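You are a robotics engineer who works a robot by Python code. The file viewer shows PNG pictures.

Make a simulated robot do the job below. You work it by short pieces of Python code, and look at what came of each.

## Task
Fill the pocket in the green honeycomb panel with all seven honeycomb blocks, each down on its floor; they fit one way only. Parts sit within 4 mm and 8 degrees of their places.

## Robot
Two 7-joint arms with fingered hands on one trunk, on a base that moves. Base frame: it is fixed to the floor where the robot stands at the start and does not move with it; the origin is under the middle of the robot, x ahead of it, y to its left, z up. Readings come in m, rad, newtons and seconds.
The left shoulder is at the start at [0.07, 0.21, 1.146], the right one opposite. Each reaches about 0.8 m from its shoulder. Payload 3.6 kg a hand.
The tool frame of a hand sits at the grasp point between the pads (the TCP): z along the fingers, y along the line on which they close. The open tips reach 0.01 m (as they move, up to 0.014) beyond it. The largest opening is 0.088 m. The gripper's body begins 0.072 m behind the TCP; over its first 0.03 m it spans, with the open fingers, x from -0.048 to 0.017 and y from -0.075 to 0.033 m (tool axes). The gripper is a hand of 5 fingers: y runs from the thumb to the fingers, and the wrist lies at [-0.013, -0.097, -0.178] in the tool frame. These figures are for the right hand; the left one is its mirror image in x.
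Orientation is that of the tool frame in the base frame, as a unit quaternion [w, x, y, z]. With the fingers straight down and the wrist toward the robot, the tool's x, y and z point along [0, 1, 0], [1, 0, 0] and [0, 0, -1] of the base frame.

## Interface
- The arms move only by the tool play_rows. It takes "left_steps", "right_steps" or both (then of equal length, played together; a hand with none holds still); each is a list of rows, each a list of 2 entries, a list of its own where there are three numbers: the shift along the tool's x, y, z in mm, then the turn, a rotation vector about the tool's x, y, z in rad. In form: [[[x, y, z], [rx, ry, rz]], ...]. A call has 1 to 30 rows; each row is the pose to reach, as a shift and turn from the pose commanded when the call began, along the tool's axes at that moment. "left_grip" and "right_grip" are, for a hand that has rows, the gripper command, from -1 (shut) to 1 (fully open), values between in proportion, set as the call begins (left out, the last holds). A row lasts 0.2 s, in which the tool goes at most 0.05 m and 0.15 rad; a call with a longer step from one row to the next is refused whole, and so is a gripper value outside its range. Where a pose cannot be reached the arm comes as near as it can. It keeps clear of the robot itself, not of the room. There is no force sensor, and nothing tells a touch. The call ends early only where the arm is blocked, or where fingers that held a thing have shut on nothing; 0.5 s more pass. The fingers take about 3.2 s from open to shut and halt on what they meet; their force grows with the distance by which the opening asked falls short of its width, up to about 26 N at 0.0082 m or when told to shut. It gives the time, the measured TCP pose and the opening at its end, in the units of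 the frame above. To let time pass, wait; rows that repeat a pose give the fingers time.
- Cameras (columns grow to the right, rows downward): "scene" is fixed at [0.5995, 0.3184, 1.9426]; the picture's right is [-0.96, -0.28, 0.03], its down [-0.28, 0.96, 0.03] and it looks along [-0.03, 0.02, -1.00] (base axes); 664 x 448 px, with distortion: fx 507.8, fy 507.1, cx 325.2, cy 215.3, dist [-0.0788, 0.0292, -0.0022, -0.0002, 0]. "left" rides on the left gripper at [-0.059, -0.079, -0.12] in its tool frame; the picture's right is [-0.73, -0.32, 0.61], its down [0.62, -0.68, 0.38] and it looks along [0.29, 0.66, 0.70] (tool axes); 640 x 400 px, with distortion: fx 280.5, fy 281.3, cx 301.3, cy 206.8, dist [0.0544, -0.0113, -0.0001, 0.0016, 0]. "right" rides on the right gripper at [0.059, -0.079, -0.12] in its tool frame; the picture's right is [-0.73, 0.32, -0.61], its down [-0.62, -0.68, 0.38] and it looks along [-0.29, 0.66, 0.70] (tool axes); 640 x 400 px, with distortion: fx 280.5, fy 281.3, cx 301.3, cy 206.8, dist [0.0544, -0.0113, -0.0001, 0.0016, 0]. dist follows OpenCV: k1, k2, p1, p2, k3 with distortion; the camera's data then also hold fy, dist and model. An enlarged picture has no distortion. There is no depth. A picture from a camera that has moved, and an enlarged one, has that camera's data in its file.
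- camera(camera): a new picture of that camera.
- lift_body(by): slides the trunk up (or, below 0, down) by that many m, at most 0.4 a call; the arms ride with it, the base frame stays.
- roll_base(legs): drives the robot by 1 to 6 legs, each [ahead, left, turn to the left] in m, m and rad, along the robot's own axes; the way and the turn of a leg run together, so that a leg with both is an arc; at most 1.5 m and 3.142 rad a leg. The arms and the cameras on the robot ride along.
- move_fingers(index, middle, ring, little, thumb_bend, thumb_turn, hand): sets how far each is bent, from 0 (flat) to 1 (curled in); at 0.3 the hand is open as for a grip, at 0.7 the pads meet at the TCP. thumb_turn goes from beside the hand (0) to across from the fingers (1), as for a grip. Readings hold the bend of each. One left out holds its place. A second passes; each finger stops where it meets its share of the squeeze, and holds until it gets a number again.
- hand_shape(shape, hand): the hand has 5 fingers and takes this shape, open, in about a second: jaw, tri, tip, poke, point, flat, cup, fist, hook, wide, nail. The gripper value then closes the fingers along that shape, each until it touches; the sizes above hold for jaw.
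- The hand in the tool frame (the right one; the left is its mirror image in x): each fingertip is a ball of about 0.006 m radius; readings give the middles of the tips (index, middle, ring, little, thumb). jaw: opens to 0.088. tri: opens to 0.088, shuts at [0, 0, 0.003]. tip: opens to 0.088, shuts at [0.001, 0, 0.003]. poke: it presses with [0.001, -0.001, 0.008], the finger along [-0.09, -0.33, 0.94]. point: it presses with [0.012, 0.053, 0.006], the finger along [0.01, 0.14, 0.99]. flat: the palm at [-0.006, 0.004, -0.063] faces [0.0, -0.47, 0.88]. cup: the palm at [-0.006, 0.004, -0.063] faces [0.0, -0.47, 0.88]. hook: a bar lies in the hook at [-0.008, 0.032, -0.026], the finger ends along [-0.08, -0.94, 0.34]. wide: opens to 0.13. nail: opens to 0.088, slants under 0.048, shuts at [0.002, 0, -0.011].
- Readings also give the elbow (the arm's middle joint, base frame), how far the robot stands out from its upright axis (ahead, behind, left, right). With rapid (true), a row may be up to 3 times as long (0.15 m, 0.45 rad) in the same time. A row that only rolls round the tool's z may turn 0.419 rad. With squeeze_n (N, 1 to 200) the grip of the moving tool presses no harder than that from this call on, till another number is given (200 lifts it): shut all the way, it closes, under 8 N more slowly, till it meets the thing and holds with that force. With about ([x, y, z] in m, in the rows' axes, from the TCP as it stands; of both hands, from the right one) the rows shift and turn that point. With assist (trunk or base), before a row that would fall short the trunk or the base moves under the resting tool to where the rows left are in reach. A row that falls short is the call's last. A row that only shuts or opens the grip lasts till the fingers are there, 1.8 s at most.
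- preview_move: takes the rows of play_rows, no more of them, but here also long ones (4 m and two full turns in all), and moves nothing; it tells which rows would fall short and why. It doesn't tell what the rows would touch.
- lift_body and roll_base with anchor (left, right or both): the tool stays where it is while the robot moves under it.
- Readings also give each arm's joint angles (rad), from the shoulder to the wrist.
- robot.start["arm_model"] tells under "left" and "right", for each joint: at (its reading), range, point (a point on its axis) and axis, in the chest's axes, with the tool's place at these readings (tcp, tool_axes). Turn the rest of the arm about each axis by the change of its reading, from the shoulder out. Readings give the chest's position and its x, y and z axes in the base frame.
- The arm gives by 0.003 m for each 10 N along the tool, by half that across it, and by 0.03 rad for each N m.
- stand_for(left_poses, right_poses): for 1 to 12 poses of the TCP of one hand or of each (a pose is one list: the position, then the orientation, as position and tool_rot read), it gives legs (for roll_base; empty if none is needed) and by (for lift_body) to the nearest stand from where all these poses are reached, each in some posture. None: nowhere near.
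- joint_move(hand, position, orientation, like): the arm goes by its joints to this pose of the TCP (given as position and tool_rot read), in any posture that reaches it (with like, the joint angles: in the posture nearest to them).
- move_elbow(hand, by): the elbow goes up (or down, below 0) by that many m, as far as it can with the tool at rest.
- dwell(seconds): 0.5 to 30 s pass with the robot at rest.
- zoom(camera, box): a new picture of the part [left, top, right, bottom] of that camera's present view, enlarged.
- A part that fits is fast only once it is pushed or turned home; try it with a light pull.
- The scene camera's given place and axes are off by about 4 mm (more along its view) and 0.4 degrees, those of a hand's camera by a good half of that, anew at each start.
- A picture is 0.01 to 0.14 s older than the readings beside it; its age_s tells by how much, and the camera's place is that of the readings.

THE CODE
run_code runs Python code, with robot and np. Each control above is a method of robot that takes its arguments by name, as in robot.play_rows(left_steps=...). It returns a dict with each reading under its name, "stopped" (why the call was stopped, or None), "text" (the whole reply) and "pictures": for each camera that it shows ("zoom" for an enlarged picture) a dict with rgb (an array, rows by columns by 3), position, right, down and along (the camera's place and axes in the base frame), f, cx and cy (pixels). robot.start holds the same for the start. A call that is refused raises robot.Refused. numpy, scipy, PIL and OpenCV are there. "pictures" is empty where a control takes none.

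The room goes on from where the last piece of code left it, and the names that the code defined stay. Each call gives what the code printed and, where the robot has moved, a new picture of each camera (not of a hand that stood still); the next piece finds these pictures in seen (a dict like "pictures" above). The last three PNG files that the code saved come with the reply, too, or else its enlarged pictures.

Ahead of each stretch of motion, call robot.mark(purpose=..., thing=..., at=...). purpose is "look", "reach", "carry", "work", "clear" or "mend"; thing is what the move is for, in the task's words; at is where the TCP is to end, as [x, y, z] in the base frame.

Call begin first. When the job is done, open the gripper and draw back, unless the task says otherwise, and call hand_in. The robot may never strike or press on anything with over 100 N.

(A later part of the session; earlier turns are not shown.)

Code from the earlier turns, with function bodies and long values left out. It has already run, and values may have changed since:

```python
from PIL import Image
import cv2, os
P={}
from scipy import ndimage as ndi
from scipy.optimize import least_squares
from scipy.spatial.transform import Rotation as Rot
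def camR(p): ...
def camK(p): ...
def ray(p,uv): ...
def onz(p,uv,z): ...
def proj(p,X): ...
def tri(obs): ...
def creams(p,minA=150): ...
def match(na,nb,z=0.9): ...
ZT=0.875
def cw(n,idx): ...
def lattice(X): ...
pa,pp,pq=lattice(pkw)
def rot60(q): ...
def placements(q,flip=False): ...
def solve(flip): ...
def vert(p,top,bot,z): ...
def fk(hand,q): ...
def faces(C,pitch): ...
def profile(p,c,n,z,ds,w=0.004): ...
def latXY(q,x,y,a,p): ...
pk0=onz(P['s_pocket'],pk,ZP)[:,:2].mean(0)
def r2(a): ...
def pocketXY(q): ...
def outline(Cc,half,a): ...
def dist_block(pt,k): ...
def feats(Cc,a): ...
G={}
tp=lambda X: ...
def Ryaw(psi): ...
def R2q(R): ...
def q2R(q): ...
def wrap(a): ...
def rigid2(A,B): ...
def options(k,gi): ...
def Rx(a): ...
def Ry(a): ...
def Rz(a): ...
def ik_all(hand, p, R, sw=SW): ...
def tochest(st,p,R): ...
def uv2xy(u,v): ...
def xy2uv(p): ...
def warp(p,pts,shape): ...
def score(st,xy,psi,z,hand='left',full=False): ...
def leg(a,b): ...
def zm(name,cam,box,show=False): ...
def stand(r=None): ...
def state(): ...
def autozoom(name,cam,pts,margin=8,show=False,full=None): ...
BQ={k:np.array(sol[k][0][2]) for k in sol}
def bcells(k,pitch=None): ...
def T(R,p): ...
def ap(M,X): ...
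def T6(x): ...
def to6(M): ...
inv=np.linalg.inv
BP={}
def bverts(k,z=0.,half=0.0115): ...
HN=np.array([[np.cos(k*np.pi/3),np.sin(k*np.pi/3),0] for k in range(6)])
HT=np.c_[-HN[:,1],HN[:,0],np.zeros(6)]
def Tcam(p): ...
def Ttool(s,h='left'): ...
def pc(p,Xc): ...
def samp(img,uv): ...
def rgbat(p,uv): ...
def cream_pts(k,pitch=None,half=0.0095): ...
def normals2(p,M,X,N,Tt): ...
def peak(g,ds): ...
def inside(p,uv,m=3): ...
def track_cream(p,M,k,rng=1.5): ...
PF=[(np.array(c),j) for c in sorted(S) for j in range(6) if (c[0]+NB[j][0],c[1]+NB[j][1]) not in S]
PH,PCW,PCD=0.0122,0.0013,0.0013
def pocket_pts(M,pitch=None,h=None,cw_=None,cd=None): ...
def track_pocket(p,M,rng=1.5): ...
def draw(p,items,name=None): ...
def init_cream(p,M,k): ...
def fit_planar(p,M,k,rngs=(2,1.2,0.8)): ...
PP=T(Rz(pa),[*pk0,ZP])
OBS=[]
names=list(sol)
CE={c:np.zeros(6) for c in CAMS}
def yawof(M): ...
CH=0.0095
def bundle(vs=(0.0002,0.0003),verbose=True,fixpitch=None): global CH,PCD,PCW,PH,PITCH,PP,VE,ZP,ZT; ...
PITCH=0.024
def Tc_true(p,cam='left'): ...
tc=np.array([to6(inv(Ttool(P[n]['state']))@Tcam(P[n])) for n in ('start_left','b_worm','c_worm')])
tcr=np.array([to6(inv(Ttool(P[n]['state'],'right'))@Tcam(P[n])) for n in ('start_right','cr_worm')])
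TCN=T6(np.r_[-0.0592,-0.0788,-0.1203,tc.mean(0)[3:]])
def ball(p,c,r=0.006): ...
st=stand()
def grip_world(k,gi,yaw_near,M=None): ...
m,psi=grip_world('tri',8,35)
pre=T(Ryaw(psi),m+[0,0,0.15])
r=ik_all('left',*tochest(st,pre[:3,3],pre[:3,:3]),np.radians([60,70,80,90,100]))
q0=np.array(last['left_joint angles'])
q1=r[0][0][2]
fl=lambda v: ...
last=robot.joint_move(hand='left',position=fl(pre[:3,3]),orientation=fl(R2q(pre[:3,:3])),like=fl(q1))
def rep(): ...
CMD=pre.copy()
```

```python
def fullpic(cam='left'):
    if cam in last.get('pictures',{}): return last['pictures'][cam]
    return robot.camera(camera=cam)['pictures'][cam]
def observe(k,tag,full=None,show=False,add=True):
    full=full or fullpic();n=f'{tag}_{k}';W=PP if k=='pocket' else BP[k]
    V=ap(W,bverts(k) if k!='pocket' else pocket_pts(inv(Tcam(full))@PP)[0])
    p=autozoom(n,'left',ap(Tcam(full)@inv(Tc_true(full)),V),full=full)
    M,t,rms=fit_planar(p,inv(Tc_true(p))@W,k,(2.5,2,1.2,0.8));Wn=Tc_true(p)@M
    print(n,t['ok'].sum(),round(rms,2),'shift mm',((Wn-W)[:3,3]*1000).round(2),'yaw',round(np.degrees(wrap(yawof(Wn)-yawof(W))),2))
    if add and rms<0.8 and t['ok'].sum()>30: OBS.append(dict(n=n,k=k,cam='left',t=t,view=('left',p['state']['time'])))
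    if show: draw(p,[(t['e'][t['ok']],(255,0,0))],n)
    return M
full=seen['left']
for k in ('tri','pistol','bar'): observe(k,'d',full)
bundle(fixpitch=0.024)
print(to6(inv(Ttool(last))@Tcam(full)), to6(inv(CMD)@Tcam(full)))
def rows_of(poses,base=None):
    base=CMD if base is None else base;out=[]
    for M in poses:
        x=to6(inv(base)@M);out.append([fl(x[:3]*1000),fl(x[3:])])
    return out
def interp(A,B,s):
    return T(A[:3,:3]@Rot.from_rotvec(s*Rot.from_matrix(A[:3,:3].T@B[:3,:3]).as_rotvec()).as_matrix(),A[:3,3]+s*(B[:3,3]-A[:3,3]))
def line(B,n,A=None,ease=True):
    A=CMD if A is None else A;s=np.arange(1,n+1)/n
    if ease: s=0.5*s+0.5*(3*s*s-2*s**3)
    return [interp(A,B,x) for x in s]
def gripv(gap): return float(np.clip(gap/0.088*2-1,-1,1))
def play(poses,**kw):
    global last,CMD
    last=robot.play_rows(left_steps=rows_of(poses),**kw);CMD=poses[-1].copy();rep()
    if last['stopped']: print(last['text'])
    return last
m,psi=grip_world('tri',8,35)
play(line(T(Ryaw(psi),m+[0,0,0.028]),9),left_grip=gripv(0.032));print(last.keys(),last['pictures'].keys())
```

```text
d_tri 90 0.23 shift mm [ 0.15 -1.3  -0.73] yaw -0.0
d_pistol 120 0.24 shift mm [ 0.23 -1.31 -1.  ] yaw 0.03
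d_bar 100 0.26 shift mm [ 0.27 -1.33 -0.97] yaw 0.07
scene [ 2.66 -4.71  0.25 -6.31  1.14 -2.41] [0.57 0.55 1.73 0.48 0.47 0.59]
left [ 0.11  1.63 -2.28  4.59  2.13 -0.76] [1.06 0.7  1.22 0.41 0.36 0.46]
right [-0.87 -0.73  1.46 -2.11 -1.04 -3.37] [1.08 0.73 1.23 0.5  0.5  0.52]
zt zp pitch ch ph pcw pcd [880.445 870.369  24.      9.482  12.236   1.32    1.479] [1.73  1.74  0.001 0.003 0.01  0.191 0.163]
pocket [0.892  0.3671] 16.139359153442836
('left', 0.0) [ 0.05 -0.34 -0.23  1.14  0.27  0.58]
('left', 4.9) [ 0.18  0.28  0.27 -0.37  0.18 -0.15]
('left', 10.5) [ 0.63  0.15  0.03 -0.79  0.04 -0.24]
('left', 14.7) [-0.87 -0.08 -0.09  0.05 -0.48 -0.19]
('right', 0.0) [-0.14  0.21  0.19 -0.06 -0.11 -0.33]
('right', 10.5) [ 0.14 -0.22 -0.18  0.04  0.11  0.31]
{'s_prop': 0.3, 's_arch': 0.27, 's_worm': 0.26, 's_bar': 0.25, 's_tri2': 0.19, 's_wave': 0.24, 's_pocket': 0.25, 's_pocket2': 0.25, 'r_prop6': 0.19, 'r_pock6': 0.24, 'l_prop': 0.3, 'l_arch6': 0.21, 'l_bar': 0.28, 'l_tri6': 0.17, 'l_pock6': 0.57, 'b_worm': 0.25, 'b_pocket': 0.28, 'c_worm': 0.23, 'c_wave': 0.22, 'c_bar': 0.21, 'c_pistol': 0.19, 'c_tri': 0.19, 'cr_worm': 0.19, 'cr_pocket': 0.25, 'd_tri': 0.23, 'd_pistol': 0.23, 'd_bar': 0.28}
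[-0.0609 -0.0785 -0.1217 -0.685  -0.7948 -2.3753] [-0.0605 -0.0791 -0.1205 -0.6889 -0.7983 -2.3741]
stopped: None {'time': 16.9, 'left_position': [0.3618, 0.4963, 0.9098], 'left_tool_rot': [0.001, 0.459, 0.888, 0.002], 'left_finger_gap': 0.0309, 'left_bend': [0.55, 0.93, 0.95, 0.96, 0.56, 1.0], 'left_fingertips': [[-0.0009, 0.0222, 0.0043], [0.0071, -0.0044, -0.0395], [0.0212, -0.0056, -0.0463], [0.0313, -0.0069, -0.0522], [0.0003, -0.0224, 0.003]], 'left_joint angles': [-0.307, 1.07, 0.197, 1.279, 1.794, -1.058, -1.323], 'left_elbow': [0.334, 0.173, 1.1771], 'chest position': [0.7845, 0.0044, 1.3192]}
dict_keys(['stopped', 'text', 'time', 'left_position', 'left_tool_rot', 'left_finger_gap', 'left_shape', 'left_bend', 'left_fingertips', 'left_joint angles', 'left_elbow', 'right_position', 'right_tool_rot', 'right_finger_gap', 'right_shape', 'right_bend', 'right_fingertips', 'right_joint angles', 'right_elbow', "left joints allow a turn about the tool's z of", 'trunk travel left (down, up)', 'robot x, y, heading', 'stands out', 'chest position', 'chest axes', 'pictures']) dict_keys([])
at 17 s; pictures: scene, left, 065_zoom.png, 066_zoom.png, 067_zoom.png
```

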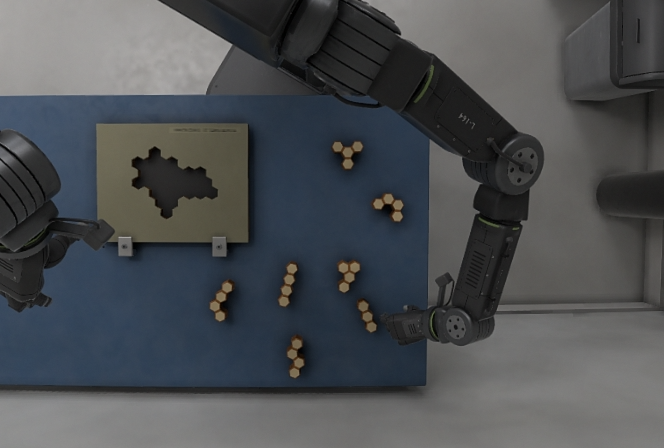

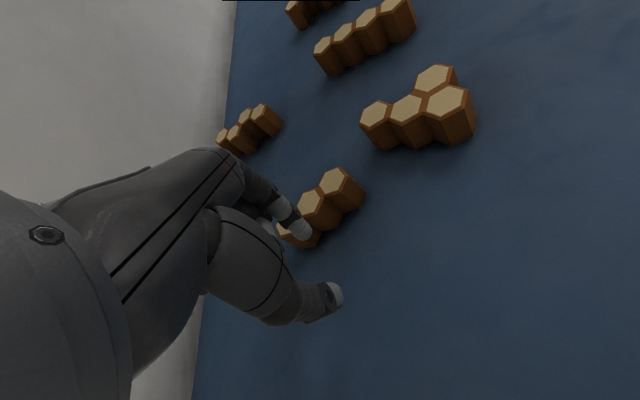

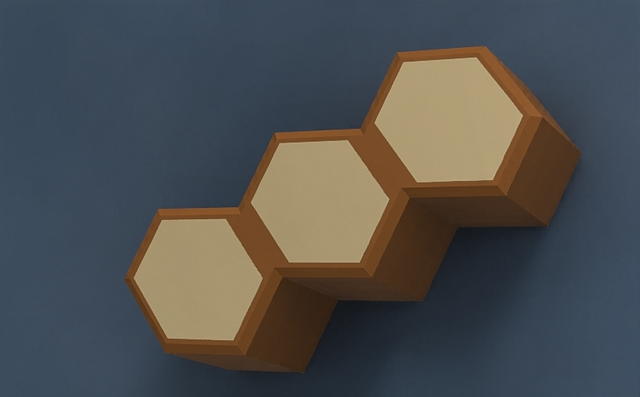

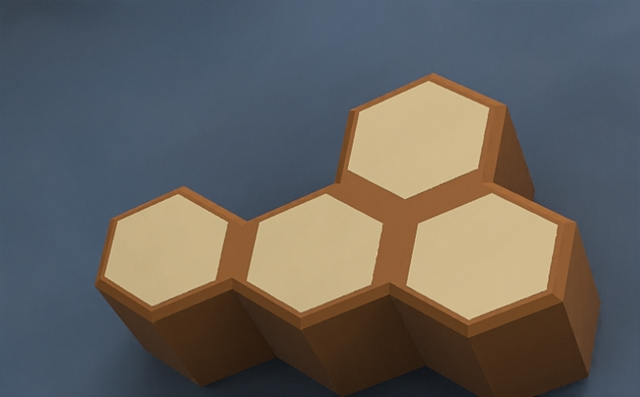

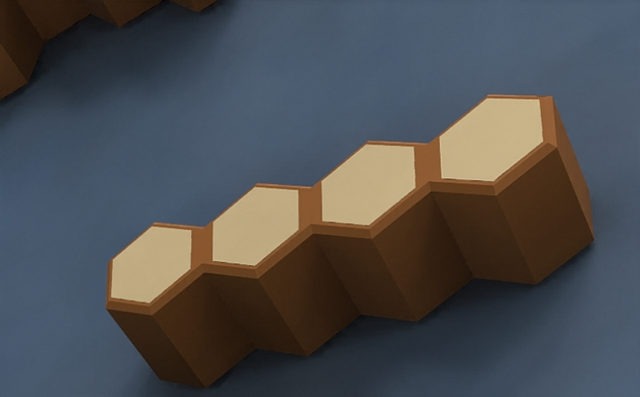

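```python
def truepic(p,cam):
    Tc=Tc_true(p,cam);q=dict(p);q.update(position=Tc[:3,3],right=Tc[:3,0],down=Tc[:3,1],along=Tc[:3,2]);return q
def fit_flat(p,cam,k,W,rngs=(2.5,2,1.2,0.8)):
    Ci=inv(Tc_true(p,cam));mk=lambda x:T(Rz(x[2]),[x[0],x[1],W[2,3]]);x=np.r_[W[:2,3],yawof(W)]
    for rng in rngs:
        M=Ci@mk(x);t=track_cream(p,M,k,rng) if k!='pocket' else track_pocket(p,M,rng);ok=t['ok']
        if ok.sum()<12: return None,t,9
        X=(cream_pts(k) if k!='pocket' else pocket_pts(M))[0][ok]
        r=least_squares(lambda x:((pc(p,ap(Ci@mk(x),X))-t['e'][ok])*t['n'][ok]).sum(1),x,loss='soft_l1',f_scale=0.7,x_scale=0.001);x=r.x
    return mk(x),t,np.sqrt(np.mean(r.fun**2))
def scene_check(keys,update=False):
    full=robot.camera(camera='scene')['pictures']['scene'];out={}
    for k in keys:
        W=PP if k=='pocket' else BP[k];V=ap(W,bverts(k) if k!='pocket' else pocket_pts(inv(Tcam(full))@PP)[0])
        p=autozoom('chk_'+k,'scene',V,full=full);Wn,t,rms=fit_flat(p,'scene',k,W)
        if Wn is None: print(k,'not found');continue
        print('scene',k,t['ok'].sum(),round(rms,2),'shift',((Wn-W)[:2,3]*1000).round(2),round(np.degrees(wrap(yawof(Wn)-yawof(W))),2));out[k]=Wn
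    return out
scene_check([k for k in names if k!='tri']+['pocket'])
p=zm('s_tri3','scene',[312,280,423,355],True);c=creams(p,800);print(c)
X=onz(truepic(p,'scene'),c[-3:,:2],ZT)[:,:2];th,tr=rigid2(bcells('tri'),X)
W,t,rms=fit_flat(p,'scene','tri',T(Rz(th),[*tr,ZT]));print((W-BP['tri'])[:3,3],np.degrees([yawof(W),yawof(BP['tri'])]),t['ok'].sum(),rms)
BP0={k:v.copy() for k,v in BP.items()};BP['tri']=W
full=seen['left']
for k in ('tri','pistol'): observe(k,'e',full,show=(k=='tri'),add=(k!='tri'))
p=zm('f2','left',[230,200,410,320]);draw(p,[(ball(p,last['left_fingertips'][i]),(255,0,0)) for i in (0,4)],'f2')
print(to6(inv(Ttool(last))@Tcam(full)), to6(inv(CMD)@Tcam(full)),last["left joints allow a turn about the tool's z of"])
```

```text
scene worm 120 0.24 shift [-0.03  0.  ] -0.0
scene wave 120 0.23 shift [ 0.02 -0.03] 0.0
scene prop 120 0.29 shift [0.1  0.01] 0.05
scene bar 120 0.23 shift [ 0.01 -0.07] -0.01
scene arch 120 0.24 shift [ 0.02 -0.03] 0.04
scene pistol 120 0.23 shift [ 0.07 -0.05] 0.03
scene pocket 212 0.28 shift [-0.04  0.  ] 0.02
[[ 192.1964   42.6257 2362.    ]
 [ 243.6176  187.0206 2325.    ]
 [ 269.0121  247.5013 2314.    ]
 [ 294.2534  307.8962 2313.    ]]
[0.0635 0.0586 0.    ] [8.8985 5.3255] 90 0.20740906346754012
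e_tri 0 nan shift mm [-236.38 -190.71   -0.15] yaw 0.09
e_pistol 105 0.25 shift mm [ 0.18  0.14 -1.16] yaw 0.01
[-0.0599 -0.079  -0.1195 -0.686  -0.7953 -2.3734] [-0.0593 -0.0775 -0.1205 -0.688  -0.8008 -2.3724] [0.524, -0.698]
at 17 s; pictures: s_tri3.png, e_tri.png, f2.png
```

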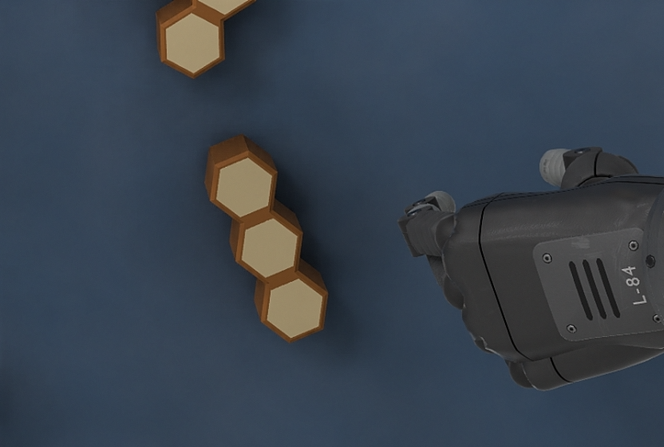

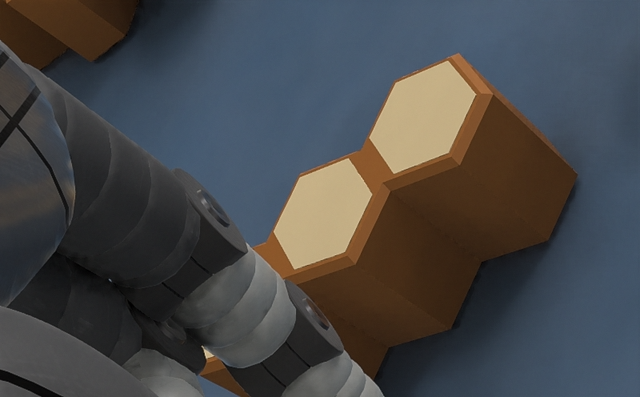

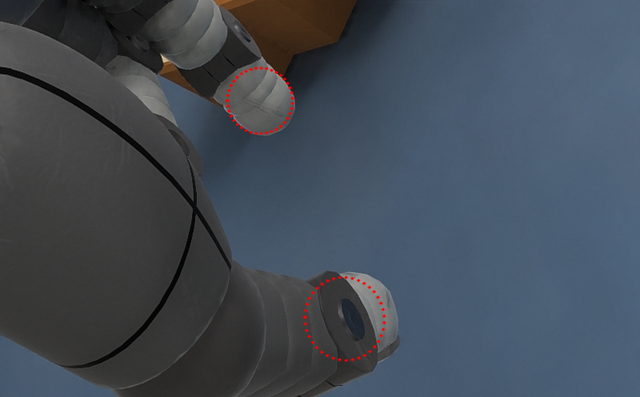

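```python
def refind_tri():
    full=robot.camera(camera='scene')['pictures']['scene']
    p=autozoom('s_tri3','scene',ap(BP['tri'],bverts('tri')),full=full,show=True);c=creams(p,800)
    X=onz(truepic(p,'scene'),c[:,:2],ZT)[:,:2];X=X[np.sort(np.argsort(np.linalg.norm(X-BP['tri'][:2,3],axis=1))[:3])]
    th,tr=rigid2(bcells('tri'),X)
    W,t,rms=fit_flat(p,'scene','tri',T(Rz(th),[*tr,ZT]));print((W-BP['tri'])[:3,3],np.degrees([yawof(W),yawof(BP['tri'])]),t['ok'].sum(),rms);BP['tri']=W
refind_tri();refind_tri()
full=fullpic();Image.fromarray(full['rgb']).save('/tmp/full.png')
observe('tri','e',full,show=True,add=False)
```

```text
[-0. -0.  0.] [8.8984 8.8985] 90 0.20063850948083822
[0. 0. 0.] [8.9112 8.8984] 90 0.1973977022018433
e_tri 0 nan shift mm [-200.   -161.42   -0.29] yaw 0.5
at 17 s; pictures: s_tri3.png, full.png, e_tri.png
```

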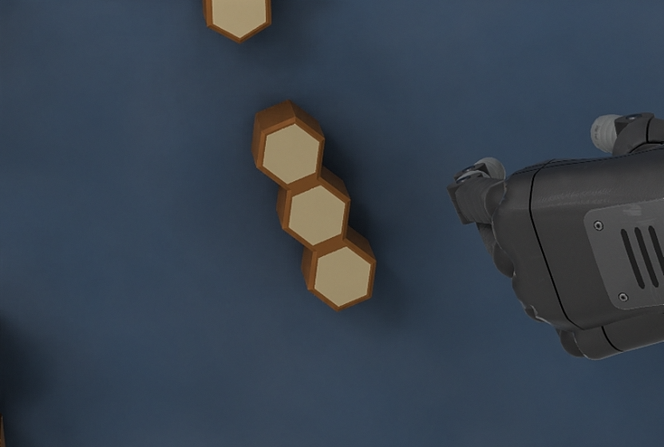

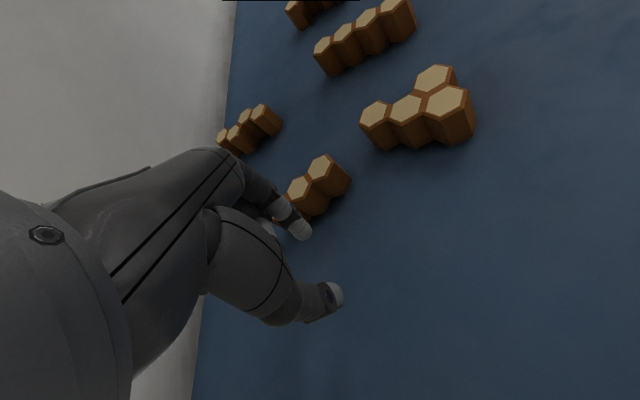

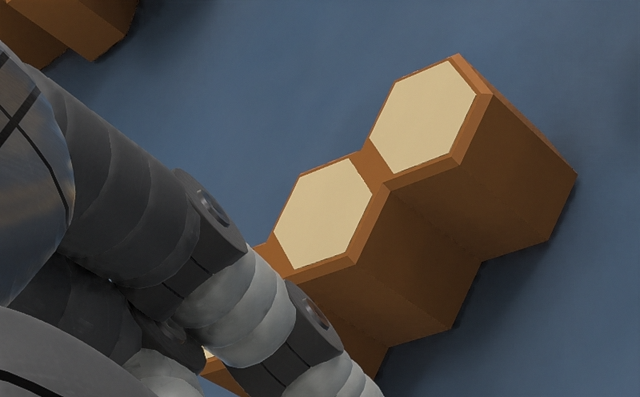

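```python
p=P['e_tri'];M=inv(Tc_true(p))@BP['tri'];t=track_cream(p,M,'tri',2.5);print(t['ok'].sum())
draw(p,[(pc(p,ap(M,cream_pts('tri')[0])),(0,255,0)),(t['e'][t['ok']],(255,0,0))],'dbg')
```

```text
14
at 17 s; pictures: dbg.png
```

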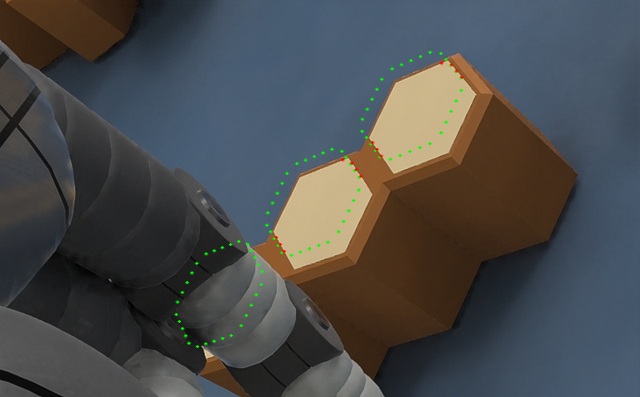

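```python
def creammask(p):
    im=ndi.gaussian_filter(p['rgb'].astype(float),[1,1,0]);r,g,b=im[...,0]+1,im[...,1]+1,im[...,2]+1
    return (g/r>0.82)&(g/r<0.955)&(b/r>0.5)&(b/r<0.8)&(r>60)
def greenmask(p):
    im=ndi.gaussian_filter(p['rgb'].astype(float),[1,1,0]);r,g,b=im[...,0]+1,im[...,1]+1,im[...,2]+1
    return (g/r>0.945)&(g/r<1.05)&(b/r>0.55)&(b/r<0.86)&(r>40)
def init_shift(p,M,k,mm=6):
    H,W=p['rgb'].shape[:2];tm=np.zeros((H,W),np.float32)
    for half,val in ((0.012,-1),(0.0095,1)):
        for V in bverts(k,0,half).reshape(-1,6,3): cv2.fillPoly(tm,[np.rint(pc(p,ap(M,V))).astype(np.int32)],val)
    R=int(mm*1e-3*p['f']/M[2,3]);cm=np.pad(creammask(p).astype(np.float32),R)
    sc=cv2.matchTemplate(cm,tm,cv2.TM_CCORR);j,i=np.unravel_index(sc.argmax(),sc.shape)
    M=M.copy();M[:2,3]+=np.array([i-R,j-R])/p['f']*M[2,3];return M
def fit_planar(p,M,k,rngs=(2,1.2,0.8),tilt=0.01):
    rms=9
    for rng in rngs:
        t=track_cream(p,M,k,rng) if k!='pocket' else track_pocket(p,M,rng);ok=t['ok']
        if ok.sum()<8: return M,t,9
        X=(cream_pts(k,None,CH) if k!='pocket' else pocket_pts(M))[0][ok]
        f=lambda x:np.r_[((pc(p,ap(M@T6(x),X))-t['e'][ok])*t['n'][ok]).sum(1),x[:3]/0.005,x[3:5]/tilt,x[5]/0.1]
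        r=least_squares(f,np.zeros(6),loss='soft_l1',f_scale=0.7,x_scale=0.001);M=M@T6(r.x);rms=np.sqrt(np.mean(r.fun[:-6]**2))
    t['sd']=np.sqrt(np.diag(inv(r.jac.T@r.jac)))*0.5
    return M,t,rms
def observe(k,tag,full=None,show=False,add=True,W=None,tilt=0.01):
    full=full or fullpic();n=f'{tag}_{k}'
    if W is None: W=PP if k=='pocket' else BP[k]
    V=ap(W,bverts(k) if k!='pocket' else pocket_pts(inv(Tcam(full))@PP)[0])
    p=autozoom(n,'left',ap(Tcam(full)@inv(Tc_true(full)),V),full=full,margin=12)
    M=inv(Tc_true(p))@W
    if k!='pocket': M=init_shift(p,M,k)
    M,t,rms=fit_planar(p,M,k,(2.5,2,1.2,0.8,0.8),tilt);Wn=Tc_true(p)@M
    print(n,t['ok'].sum(),round(rms,2),'shift mm',((Wn-W)[:3,3]*1000).round(2),'rot deg',np.degrees(to6(Wn@inv(W))[3:]).round(2))
    if add and rms<0.8 and t['ok'].sum()>30: OBS.append(dict(n=n,k=k,cam='left',t=t,view=('left',p['state']['time'])))
    if show: draw(p,[(t['e'][t['ok']],(255,0,0))],n)
    return M
observe('pistol','e',full);observe('bar','e',full)
bundle(vs=(0.0007,0.001),fixpitch=0.024)
refind_tri()
M=observe('tri','e',full,show=True,add=False)
```

```text
e_pistol 105 0.18 shift mm [ 0.08  0.11 -1.06] rot deg [ 0.13 -0.   -0.01]
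e_bar 70 0.24 shift mm [ 0.2  -0.05 -0.95] rot deg [ 0.12 -0.02  0.01]
scene [ 2.83 -4.82 -0.01 -6.62  1.2  -2.56] [0.84 0.82 1.75 0.54 0.51 1.49]
left [-0.03  1.43 -2.51  4.31  1.54 -1.25] [1.17 0.89 1.3  1.   0.79 1.12]
right [-0.94 -0.77  0.96 -1.69 -0.78 -3.18] [1.23 1.   1.36 1.21 1.06 1.25]
zt zp pitch ch ph pcw pcd [880.86  870.847  24.      9.482  12.224   1.319   1.465] [1.751 1.762 0.001 0.003 0.011 0.192 0.163]
pocket [0.8916 0.3673] 16.1512575388836
('left', 0.0) [ 0.   -0.05 -0.41  1.41  0.74  1.  ]
('left', 4.9) [ 0.04  0.4   0.32 -0.7   0.61  0.3 ]
('left', 10.5) [ 0.97  0.06 -0.2  -0.83 -0.56  0.62]
('left', 14.7) [-1.18  0.12 -0.19 -0.    0.35  0.14]
('left', 16.9) [ 0.21 -0.45  0.29  0.38 -1.05 -2.13]
('right', 0.0) [-0.14  0.33  0.38 -0.08 -0.33 -0.46]
('right', 10.5) [ 0.07 -0.39 -0.31 -0.03  0.28  0.26]
{'s_prop': 0.3, 's_arch': 0.26, 's_worm': 0.25, 's_bar': 0.23, 's_tri2': 0.19, 's_wave': 0.23, 's_pocket': 0.25, 's_pocket2': 0.25, 'r_prop6': 0.19, 'r_pock6': 0.24, 'l_prop': 0.3, 'l_arch6': 0.21, 'l_bar': 0.28, 'l_tri6': 0.16, 'l_pock6': 0.57, 'b_worm': 0.24, 'b_pocket': 0.27, 'c_worm': 0.22, 'c_wave': 0.22, 'c_bar': 0.21, 'c_pistol': 0.18, 'c_tri': 0.2, 'cr_worm': 0.19, 'cr_pocket': 0.24, 'd_tri': 0.23, 'd_pistol': 0.23, 'd_bar': 0.29, 'e_pistol': 0.79, 'e_bar': 0.34}
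[0.0635 0.0586 0.    ] [8.9092 5.3385] 90 0.20375096778249663
e_tri 45 0.54 shift mm [-2.07 -2.19 -0.8 ] rot deg [-0.2   0.07 -0.03]
at 17 s; pictures: s_tri3.png, e_tri.png
```

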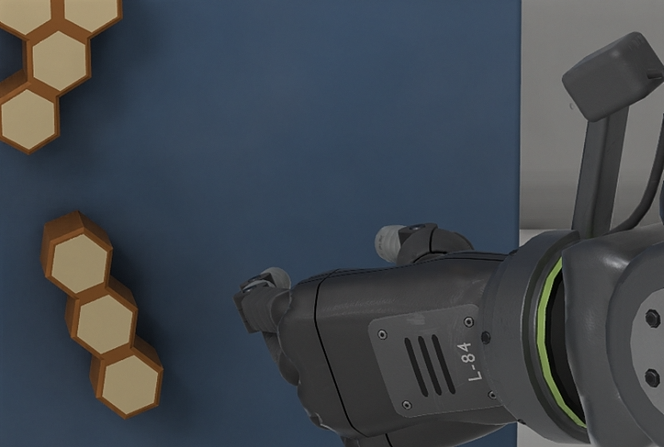

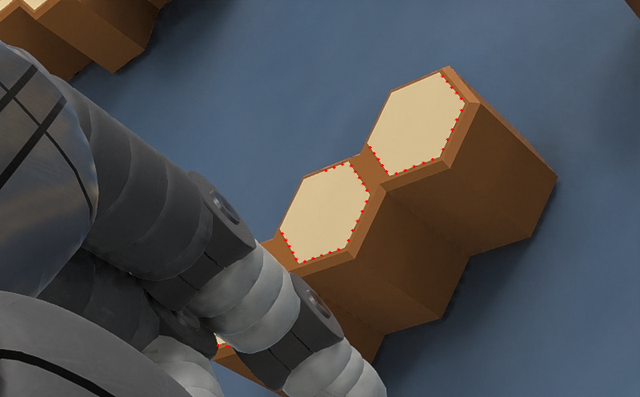

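```python
i0=[i for i,o in enumerate(OBS) if o['n']=='e_pistol'][0];OBS.pop(i0)
W=BP['tri'].copy();bundle(vs=(0.0007,0.001),fixpitch=0.024,verbose=False);BP0={k:v.copy() for k,v in BP.items()};BP['tri']=W
m,psi=grip_world('tri',8,35)
robot.mark(purpose='reach',thing='three-cell honeycomb block',at=fl(m))
play(line(T(Ryaw(psi),m+[0,0,0.022]),4))
full=fullpic();scene_check(['tri'])
M=observe('tri','g',full,show=True,add=False)
TC=lambda:TCN@T6(CE['left'])
def intool(k,gi,M):
    B=TC()@M;g=G[k][gi];d=B[:3,:3]@[*g['ld'],0];d*=np.sign(d[1]);mm=ap(B,[*g['lm'],0])
    print('grip point in tool',(mm*1000).round(2),'axis',d.round(4),'up',B[:3,2].round(4));return B,mm,d
intool('tri',8,M);print(to6(inv(Ttool(last))@Tcam(full)), to6(inv(CMD)@Tcam(full)))
```

```text
scene [ 2.66 -4.78  0.14 -6.49  1.32 -2.24] [0.84 0.82 1.75 0.54 0.51 1.49]
left [-0.14  1.43 -2.59  4.07  2.21 -0.78] [1.17 0.89 1.3  1.   0.79 1.12]
right [-1.03 -0.63  1.08 -1.9  -0.68 -3.  ] [1.23 1.   1.36 1.21 1.06 1.25]
zt zp pitch ch ph pcw pcd [880.667 870.63   24.      9.48   12.225   1.316   1.465] [1.751 1.762 0.001 0.003 0.011 0.192 0.163]
pocket [0.8917 0.3671] 16.13327727252451
stopped: None {'time': 18.5, 'left_position': [0.4242, 0.5545, 0.903], 'left_tool_rot': [0.0, 0.432, 0.902, -0.002], 'left_finger_gap': 0.0309, 'left_bend': [0.55, 0.93, 0.95, 0.96, 0.56, 1.0], 'left_fingertips': [[-0.0009, 0.0222, 0.0043], [0.0071, -0.0044, -0.0395], [0.0212, -0.0056, -0.0463], [0.0313, -0.0069, -0.0522], [0.0003, -0.0224, 0.003]], 'left_joint angles': [0.033, 1.002, -0.073, 1.257, 1.606, -1.007, -1.089], 'left_elbow': [0.3606, 0.2186, 1.1513], 'chest position': [0.7842, 0.0045, 1.3203]}
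scene tri 74 0.18 shift [0.84 0.54] -0.01
g_tri 76 0.22 shift mm [ 0.57  0.9  -1.03] rot deg [0.1  0.04 0.02]
grip point in tool [-0.8  -0.96 23.26] axis [ 0.0023  1.     -0.0021] up [-0.0064 -0.002  -1.    ]
[-0.0582 -0.0789 -0.1204 -0.6837 -0.7985 -2.3769] [-0.0572 -0.0767 -0.1209 -0.6794 -0.795  -2.3773]
at 18 s; pictures: scene, left, g_tri.png
```

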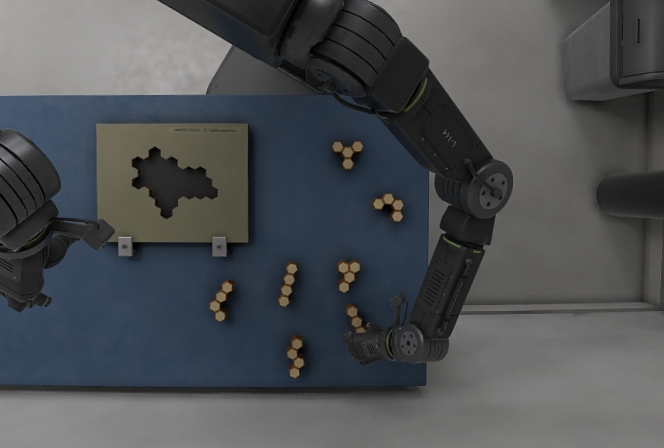

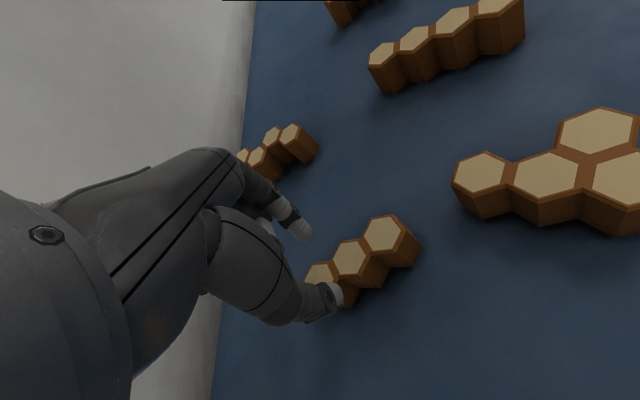

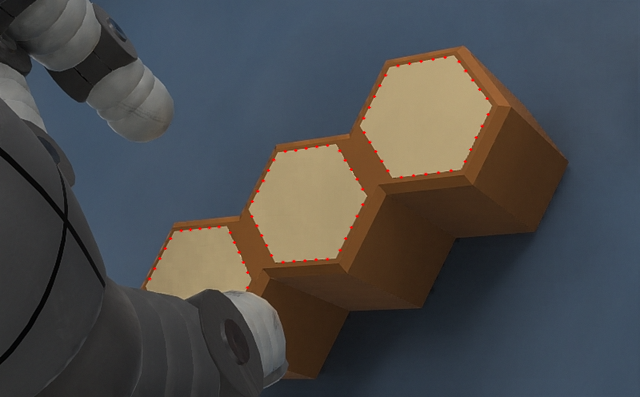

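```python
GRIP=np.array([-0.0005,0,-0.0035])
def descend_and_grip(k,gi,M,sq=12):
    B,mm,d=intool(k,gi,M)
    tgt=CMD@T(Rz(np.arctan2(-d[0],d[1])),mm-GRIP)
    play(line(tgt,4))
    return tgt
BP['tri']=Tc_true(P['g_tri'])@M
descend_and_grip('tri',8,M)
M=observe('tri','h',show=True,add=False);B,mm,d=intool('tri',8,M)
if np.abs(mm-GRIP).max()<0.002:
    play([CMD],left_grip=-1,squeeze_n=12)
    M=observe('tri','i',show=True,add=False,tilt=0.05);B,mm,d=intool('tri',8,M)
```

```text
grip point in tool [-0.8  -0.96 23.26] axis [ 0.0023  1.     -0.0021] up [-0.0064 -0.002  -1.    ]
stopped: None {'time': 19.7, 'left_position': [0.423, 0.5523, 0.875], 'left_tool_rot': [0.0, 0.432, 0.902, -0.001], 'left_finger_gap': 0.0309, 'left_bend': [0.55, 0.93, 0.95, 0.96, 0.56, 1.0], 'left_fingertips': [[-0.0009, 0.0222, 0.0043], [0.0071, -0.0044, -0.0395], [0.0212, -0.0056, -0.0463], [0.0313, -0.0069, -0.0522], [0.0003, -0.0224, 0.003]], 'left_joint angles': [0.063, 0.946, -0.096, 1.175, 1.595, -0.991, -1.164], 'left_elbow': [0.3695, 0.2244, 1.1408], 'chest position': [0.7842, 0.0045, 1.3203]}
h_tri 72 0.21 shift mm [-0.89 -0.42 -0.63] rot deg [-0.06  0.07  0.1 ]
grip point in tool [-0.05  0.69 -3.98] axis [0.0016 1.     0.0008] up [-0.0057  0.0008 -1.    ]
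stopped: None {'time': 21.5, 'left_position': [0.4231, 0.552, 0.8748], 'left_tool_rot': [0.0, 0.432, 0.902, -0.001], 'left_finger_gap': 0.0088, 'left_bend': [0.65, 0.98, 0.99, 1.0, 0.65, 1.0], 'left_fingertips': [[-0.0006, 0.0104, 0.0039], [0.0064, -0.0027, -0.0469], [0.0209, -0.0059, -0.0509], [0.0298, -0.0068, -0.056], [-0.0003, -0.0126, 0.0028]], 'left_joint angles': [0.063, 0.946, -0.096, 1.175, 1.595, -0.991, -1.162], 'left_elbow': [0.3695, 0.2244, 1.1408], 'chest position': [0.7842, 0.0044, 1.3203]}
i_tri 67 0.23 shift mm [-1.58 -1.86 -0.39] rot deg [-0.61  0.76 -2.05]
grip point in tool [-0.46 -0.26 -4.47] axis [-0.0358  0.9992  0.0157] up [-0.006   0.0155 -0.9999]
at 22 s; pictures: scene, left, h_tri.png, i_tri.png
```

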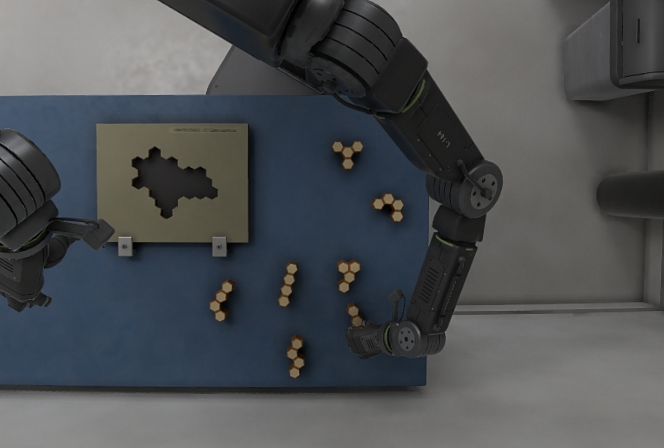

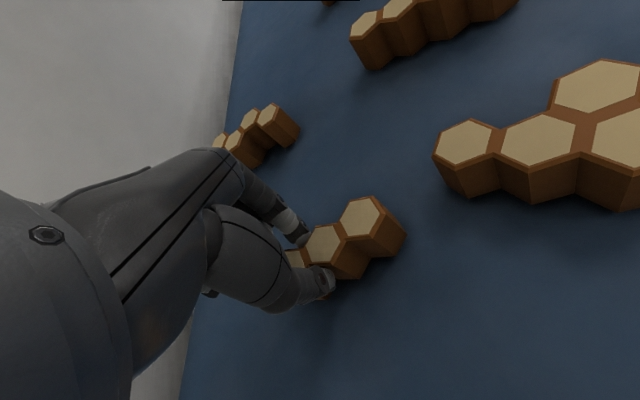

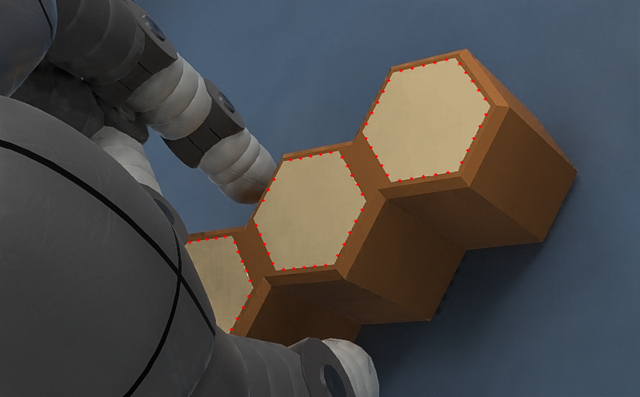

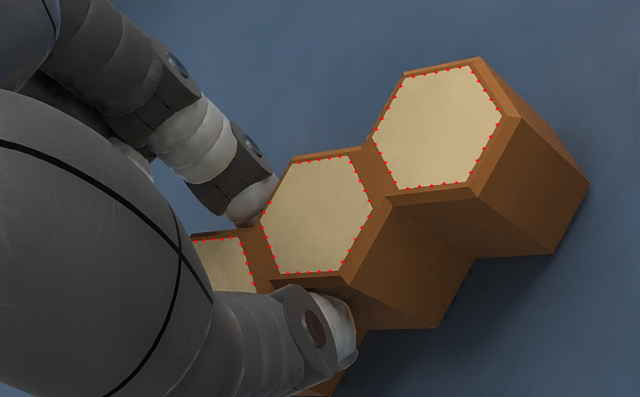

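```python
HB=0.030;DEPTH=0.017
def target_local(k): return T(np.eye(3),[*latXY(BQ[k]-pq.mean(0),0,0,0,PITCH).mean(0),HB-DEPTH])
def up(M,dz): M=M.copy();M[2,3]+=dz;return M
def arc(B,ztop,A=None,rise=0.04,fall=0.02,vmax=0.044,wmax=0.135):
    # straight up, rounded corner, across, rounded corner, straight down
    A=CMD if A is None else A;a=A[:3,3];b=B[:3,3];L=np.linalg.norm((b-a)[:2]);u=np.r_[(b-a)[:2]/L,0];Z=np.array([0,0,1.])
    c=min(0.06,L/2);ca=np.r_[a[:2],ztop];cb=np.r_[b[:2],ztop];a1=a+Z*min(rise,ztop-a[2]);b1=b+Z*min(fall,ztop-b[2]);t=np.linspace(0,1,60)[:,None]
    bez=lambda p,q,r:(1-t)**2*p+2*t*(1-t)*q+t*t*r
    pts=np.concatenate([a+(a1-a)*t,bez(a1,ca,ca+u*c),ca+u*c+(cb-ca-2*u*c)*t,bez(cb-u*c,cb,b1),b1+(b-b1)*t])
    h=np.clip((pts-a)@u/L,0,1);h=0.5*h+0.5*(3*h*h-2*h**3);ang=np.linalg.norm(to6(inv(A)@B)[3:])
    dl=np.maximum(np.linalg.norm(np.diff(pts,axis=0),axis=1)/vmax,np.diff(h)*ang/wmax)+1e-9;s=np.r_[0,np.cumsum(dl)];sm=(s[1:]+s[:-1])/2
    v=np.minimum(1,np.minimum(np.sqrt(0.01+0.4*sm),np.sqrt(0.004+0.3*(s[-1]-sm))));tt=np.r_[0,np.cumsum(dl/v)];n=int(np.ceil(tt[-1]))
    out=[]
    for x in np.arange(1,n+1)/n*tt[-1]:
        M=interp(A,B,np.interp(x,tt,h));M[:3,3]=[np.interp(x,tt,pts[:,i]) for i in range(3)];out.append(M)
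    return out
def preview(poses):
    r=robot.preview_move(left_steps=rows_of(poses));print(r['text']);return r
INH=B
goal=up(PP@target_local('tri'),DEPTH+0.012)@inv(INH)
path=arc(goal,0.95);print(len(path),goal[:3,3]);r=preview(path);print({k:v for k,v in r.items() if k not in('text','pictures')})
```

```text
17 [0.8104 0.3581 0.9082]
every row is in reach
left fingertips at the last pose, as now bent (base frame): [[0.818, 0.365, 0.904], [0.802, 0.36, 0.954], [0.79, 0.367, 0.959], [0.783, 0.373, 0.964], [0.802, 0.348, 0.905]]
{'stopped': None, 'every row is in reach': '', 'left fingertips at the last pose, as now bent (base frame)': [[0.818, 0.365, 0.904], [0.802, 0.36, 0.954], [0.79, 0.367, 0.959], [0.783, 0.373, 0.964], [0.802, 0.348, 0.905]]}
at 22 s; pictures: scene
```

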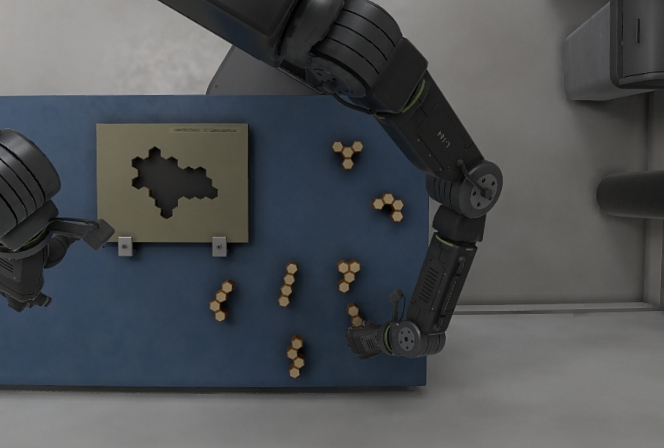

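```python
robot.mark(purpose='carry',thing='three-cell honeycomb block',at=fl((PP@target_local('tri')@inv(INH))[:3,3]))
play(path)
full=fullpic()
Mb=observe('tri','j',full,show=True,add=False,W=Tc_true(full)@inv(TC())@INH,tilt=0.05);B,mm,d=intool('tri',8,Mb)
Mp=observe('pocket','j',full,show=True)
E=inv(Mp@target_local('tri'))@Mb;print('block vs target mm',(E[:3,3]*1000).round(2),'deg',np.degrees(to6(E)[3:]).round(2))
print(to6(inv(Ttool(last))@Tcam(full)), to6(inv(CMD)@Tcam(full)))
```

```text
stopped: None {'time': 26.3, 'left_position': [0.8095, 0.3593, 0.908], 'left_tool_rot': [0.005, 0.358, 0.934, 0.007], 'left_finger_gap': 0.01, 'left_bend': [0.65, 1.0, 1.0, 1.0, 0.64, 1.0], 'left_fingertips': [[0.0005, 0.0103, 0.004], [0.0063, -0.0022, -0.0492], [0.0217, -0.0038, -0.0555], [0.0314, -0.0052, -0.0595], [0.0004, -0.0135, 0.0013]], 'left_joint angles': [-0.11, 0.447, -0.649, 2.218, 0.08, -1.206, 0.339], 'left_elbow': [0.4853, 0.1404, 1.0361], 'chest position': [0.7871, 0.003, 1.3204]}
j_tri 65 0.18 shift mm [ 0.78  0.37 -0.45] rot deg [1.66 2.12 2.44]
grip point in tool [-0.8   0.03 -4.57] axis [0.0067 0.9998 0.0194] up [-0.0529  0.0197 -0.9984]
j_pocket 160 0.31 shift mm [-0.29 -0.12  0.07] rot deg [0.12 0.05 0.04]
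block vs target mm [ 0.49  0.79 29.02] deg [2.16 1.44 2.21]
[-0.0596 -0.0796 -0.121  -0.6851 -0.7976 -2.3756] [-0.0582 -0.0796 -0.1206 -0.6861 -0.7987 -2.3724]
at 26 s; pictures: scene, left, j_tri.png, j_pocket.png
```

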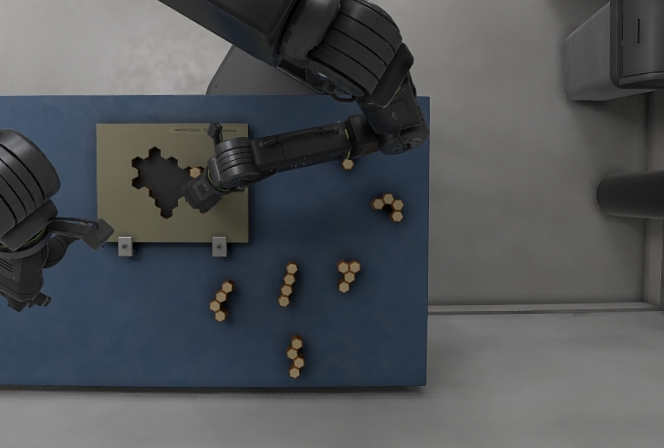

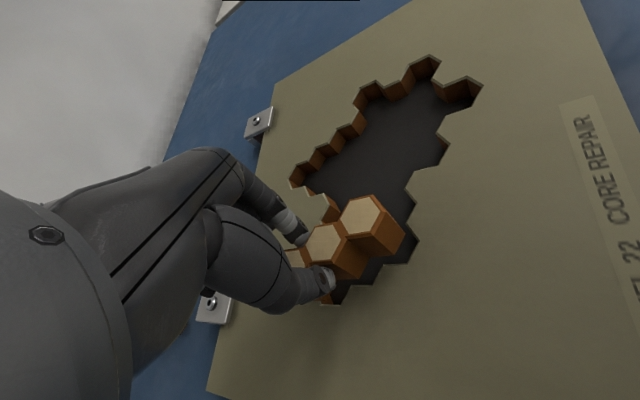

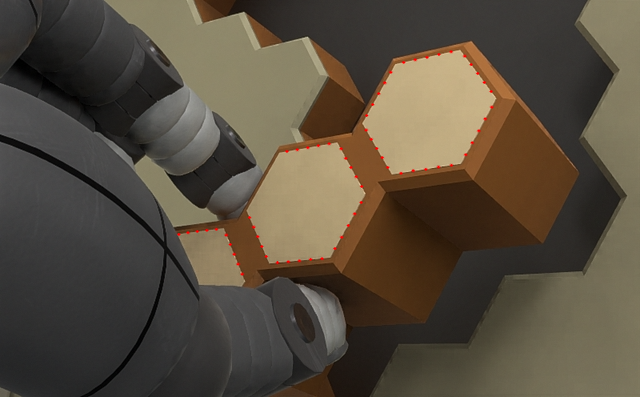

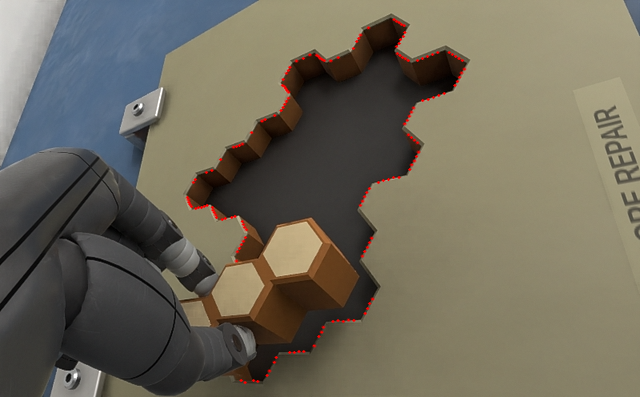

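```python
def block_edges(k,z,half=0.0115):
    C=bcells(k);out=[]
    for c in C:
        for j in range(6):
            if np.linalg.norm(C-(c+HN[j,:2]*PITCH),axis=1).min()>0.005:
                out+=[np.r_[c,z]+HN[j]*half+HT[j]*t for t in np.linspace(-0.0066,0.0066,7)]
    return np.array(out)
def pocket_edges(z,half=None):
    return np.array([np.r_[latXY(c-pq.mean(0),0,0,0,PITCH),z]+HN[j]*(half or PH)+HT[j]*t for c,j in PF for t in np.linspace(-0.0066,0.0066,5)])
cnt=0
def measure(k,gi,show=True,bias=(0,0)):
    global INH,cnt,Mb,Mp
    cnt+=1;full=fullpic()
    Mp=observe('pocket',f'm{cnt}',full,show=show,add=False)
    Mb=observe(k,f'm{cnt}',full,add=False,W=Tc_true(full)@inv(TC())@INH,tilt=0.1);INH,mm,d=intool(k,gi,Mb)
    E=inv(Mp@target_local(k))@Mb;eb=ap(E,[0,0,-HB])+[0,0,HB]
    print('block vs target: top',(E[:3,3]*1000).round(2),'bottom',(eb*1000).round(2),'deg',np.degrees(to6(E)[3:]).round(2))
    p=P[f'm{cnt}_{k}']
    if show: draw(p,[(pc(p,ap(Mb,block_edges(k,-HB))),(0,255,0)),(pc(p,ap(Mb,cream_pts(k)[0])),(255,0,0)),(pc(p,ap(Mp,pocket_edges(-DEPTH))),(0,255,255))],f'm{cnt}_{k}')
    return E
def aligned(k,dz,bias=(0,0)):
    tl=target_local(k).copy();tl[:3,3]+=[bias[0],bias[1],dz]
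    return CMD@TC()@Mp@tl@inv(TC()@Mb)
INH=B
play(line(aligned('tri',DEPTH+0.003),3))
E=measure('tri',8)
```

```text
stopped: None {'time': 27.2, 'left_position': [0.809, 0.3577, 0.8998], 'left_tool_rot': [0.026, 0.373, 0.927, -0.001], 'left_finger_gap': 0.01, 'left_bend': [0.65, 1.0, 1.0, 1.0, 0.64, 1.0], 'left_fingertips': [[0.0005, 0.0103, 0.004], [0.0063, -0.0022, -0.0492], [0.0217, -0.0038, -0.0555], [0.0314, -0.0052, -0.0595], [0.0004, -0.0135, 0.0013]], 'left_joint angles': [-0.106, 0.471, -0.641, 2.185, 0.161, -1.147, 0.314], 'left_elbow': [0.4794, 0.1454, 1.0368], 'chest position': [0.787, 0.003, 1.3204]}
m1_pocket 135 0.38 shift mm [ 0.49 -0.83 -0.5 ] rot deg [ 0.18 -0.    0.08]
m1_tri 68 0.18 shift mm [ 0.   -0.02  0.  ] rot deg [ 0.07  0.06 -0.03]
grip point in tool [-0.82  0.02 -4.59] axis [0.0063 0.9998 0.0193] up [-0.0546  0.0196 -0.9983]
block vs target: top [ 0.25 -0.81 20.51] bottom [ 0.07 -0.79 20.51] deg [0.05 0.34 0.13]
at 27 s; pictures: scene, left, m1_pocket.png, m1_tri.png
```

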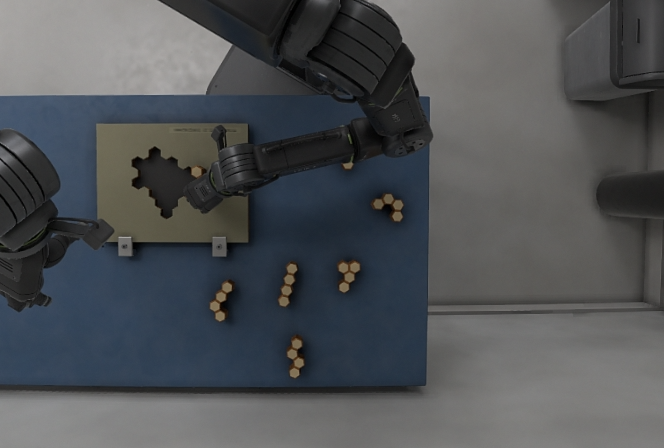

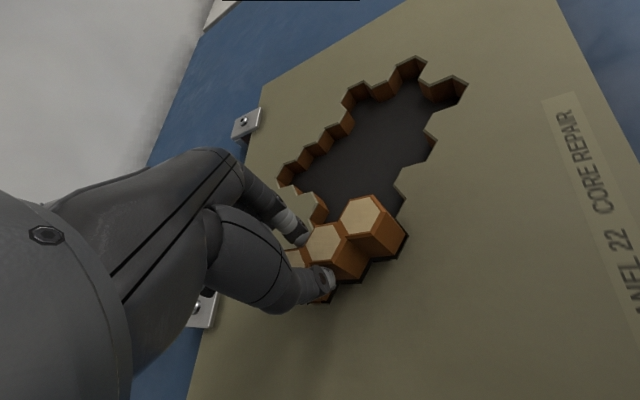

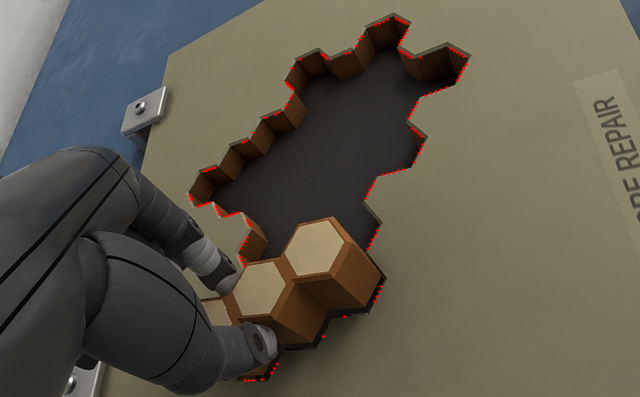

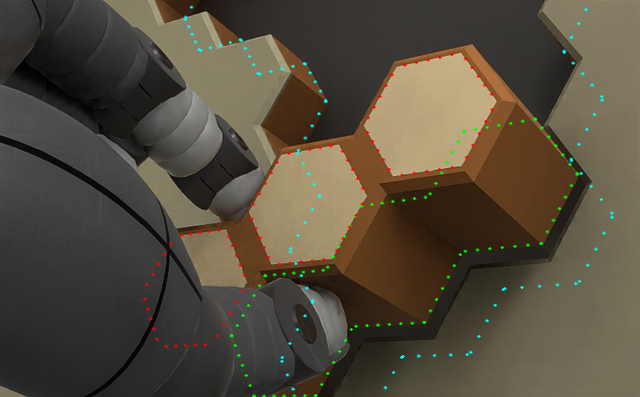

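```python
def insert(k,z0,z1,bias=(0,0),n=6):
    s=np.arange(1,n+1)/n;s=0.4*s+0.6*(3*s*s-2*s**3)
    return play([aligned(k,z0+(z1-z0)*x,bias) for x in s])
insert('tri',E[2,3],0.0008)
E=measure('tri',8)
```

```text
stopped: None {'time': 29.0, 'left_position': [0.8097, 0.3589, 0.8821], 'left_tool_rot': [0.029, 0.374, 0.927, -0.002], 'left_finger_gap': 0.0114, 'left_bend': [0.66, 1.0, 1.0, 1.0, 0.64, 1.0], 'left_fingertips': [[-0.0011, 0.01, 0.0033], [0.0063, -0.0022, -0.0492], [0.0217, -0.0038, -0.0555], [0.0314, -0.0052, -0.0595], [0.001, -0.0122, 0.0025]], 'left_joint angles': [-0.115, 0.469, -0.642, 2.126, 0.162, -1.075, 0.305], 'left_elbow': [0.4809, 0.1424, 1.0363], 'chest position': [0.7857, 0.0016, 1.3206]}
m2_pocket 130 0.49 shift mm [ 0.08 -0.4  -0.07] rot deg [ 0.2  -0.28  0.05]
m2_tri 68 0.22 shift mm [-0.2  -0.2   0.47] rot deg [-0.17 -0.14 -0.66]
grip point in tool [-0.83 -0.11 -5.02] axis [-0.0051  0.9998  0.0204] up [-0.0508  0.0201 -0.9985]
block vs target: top [0.52 0.26 3.79] bottom [0.5  0.11 3.79] deg [-0.29  0.04 -0.49]
at 29 s; pictures: scene, left, m2_pocket.png, m2_tri.png
```

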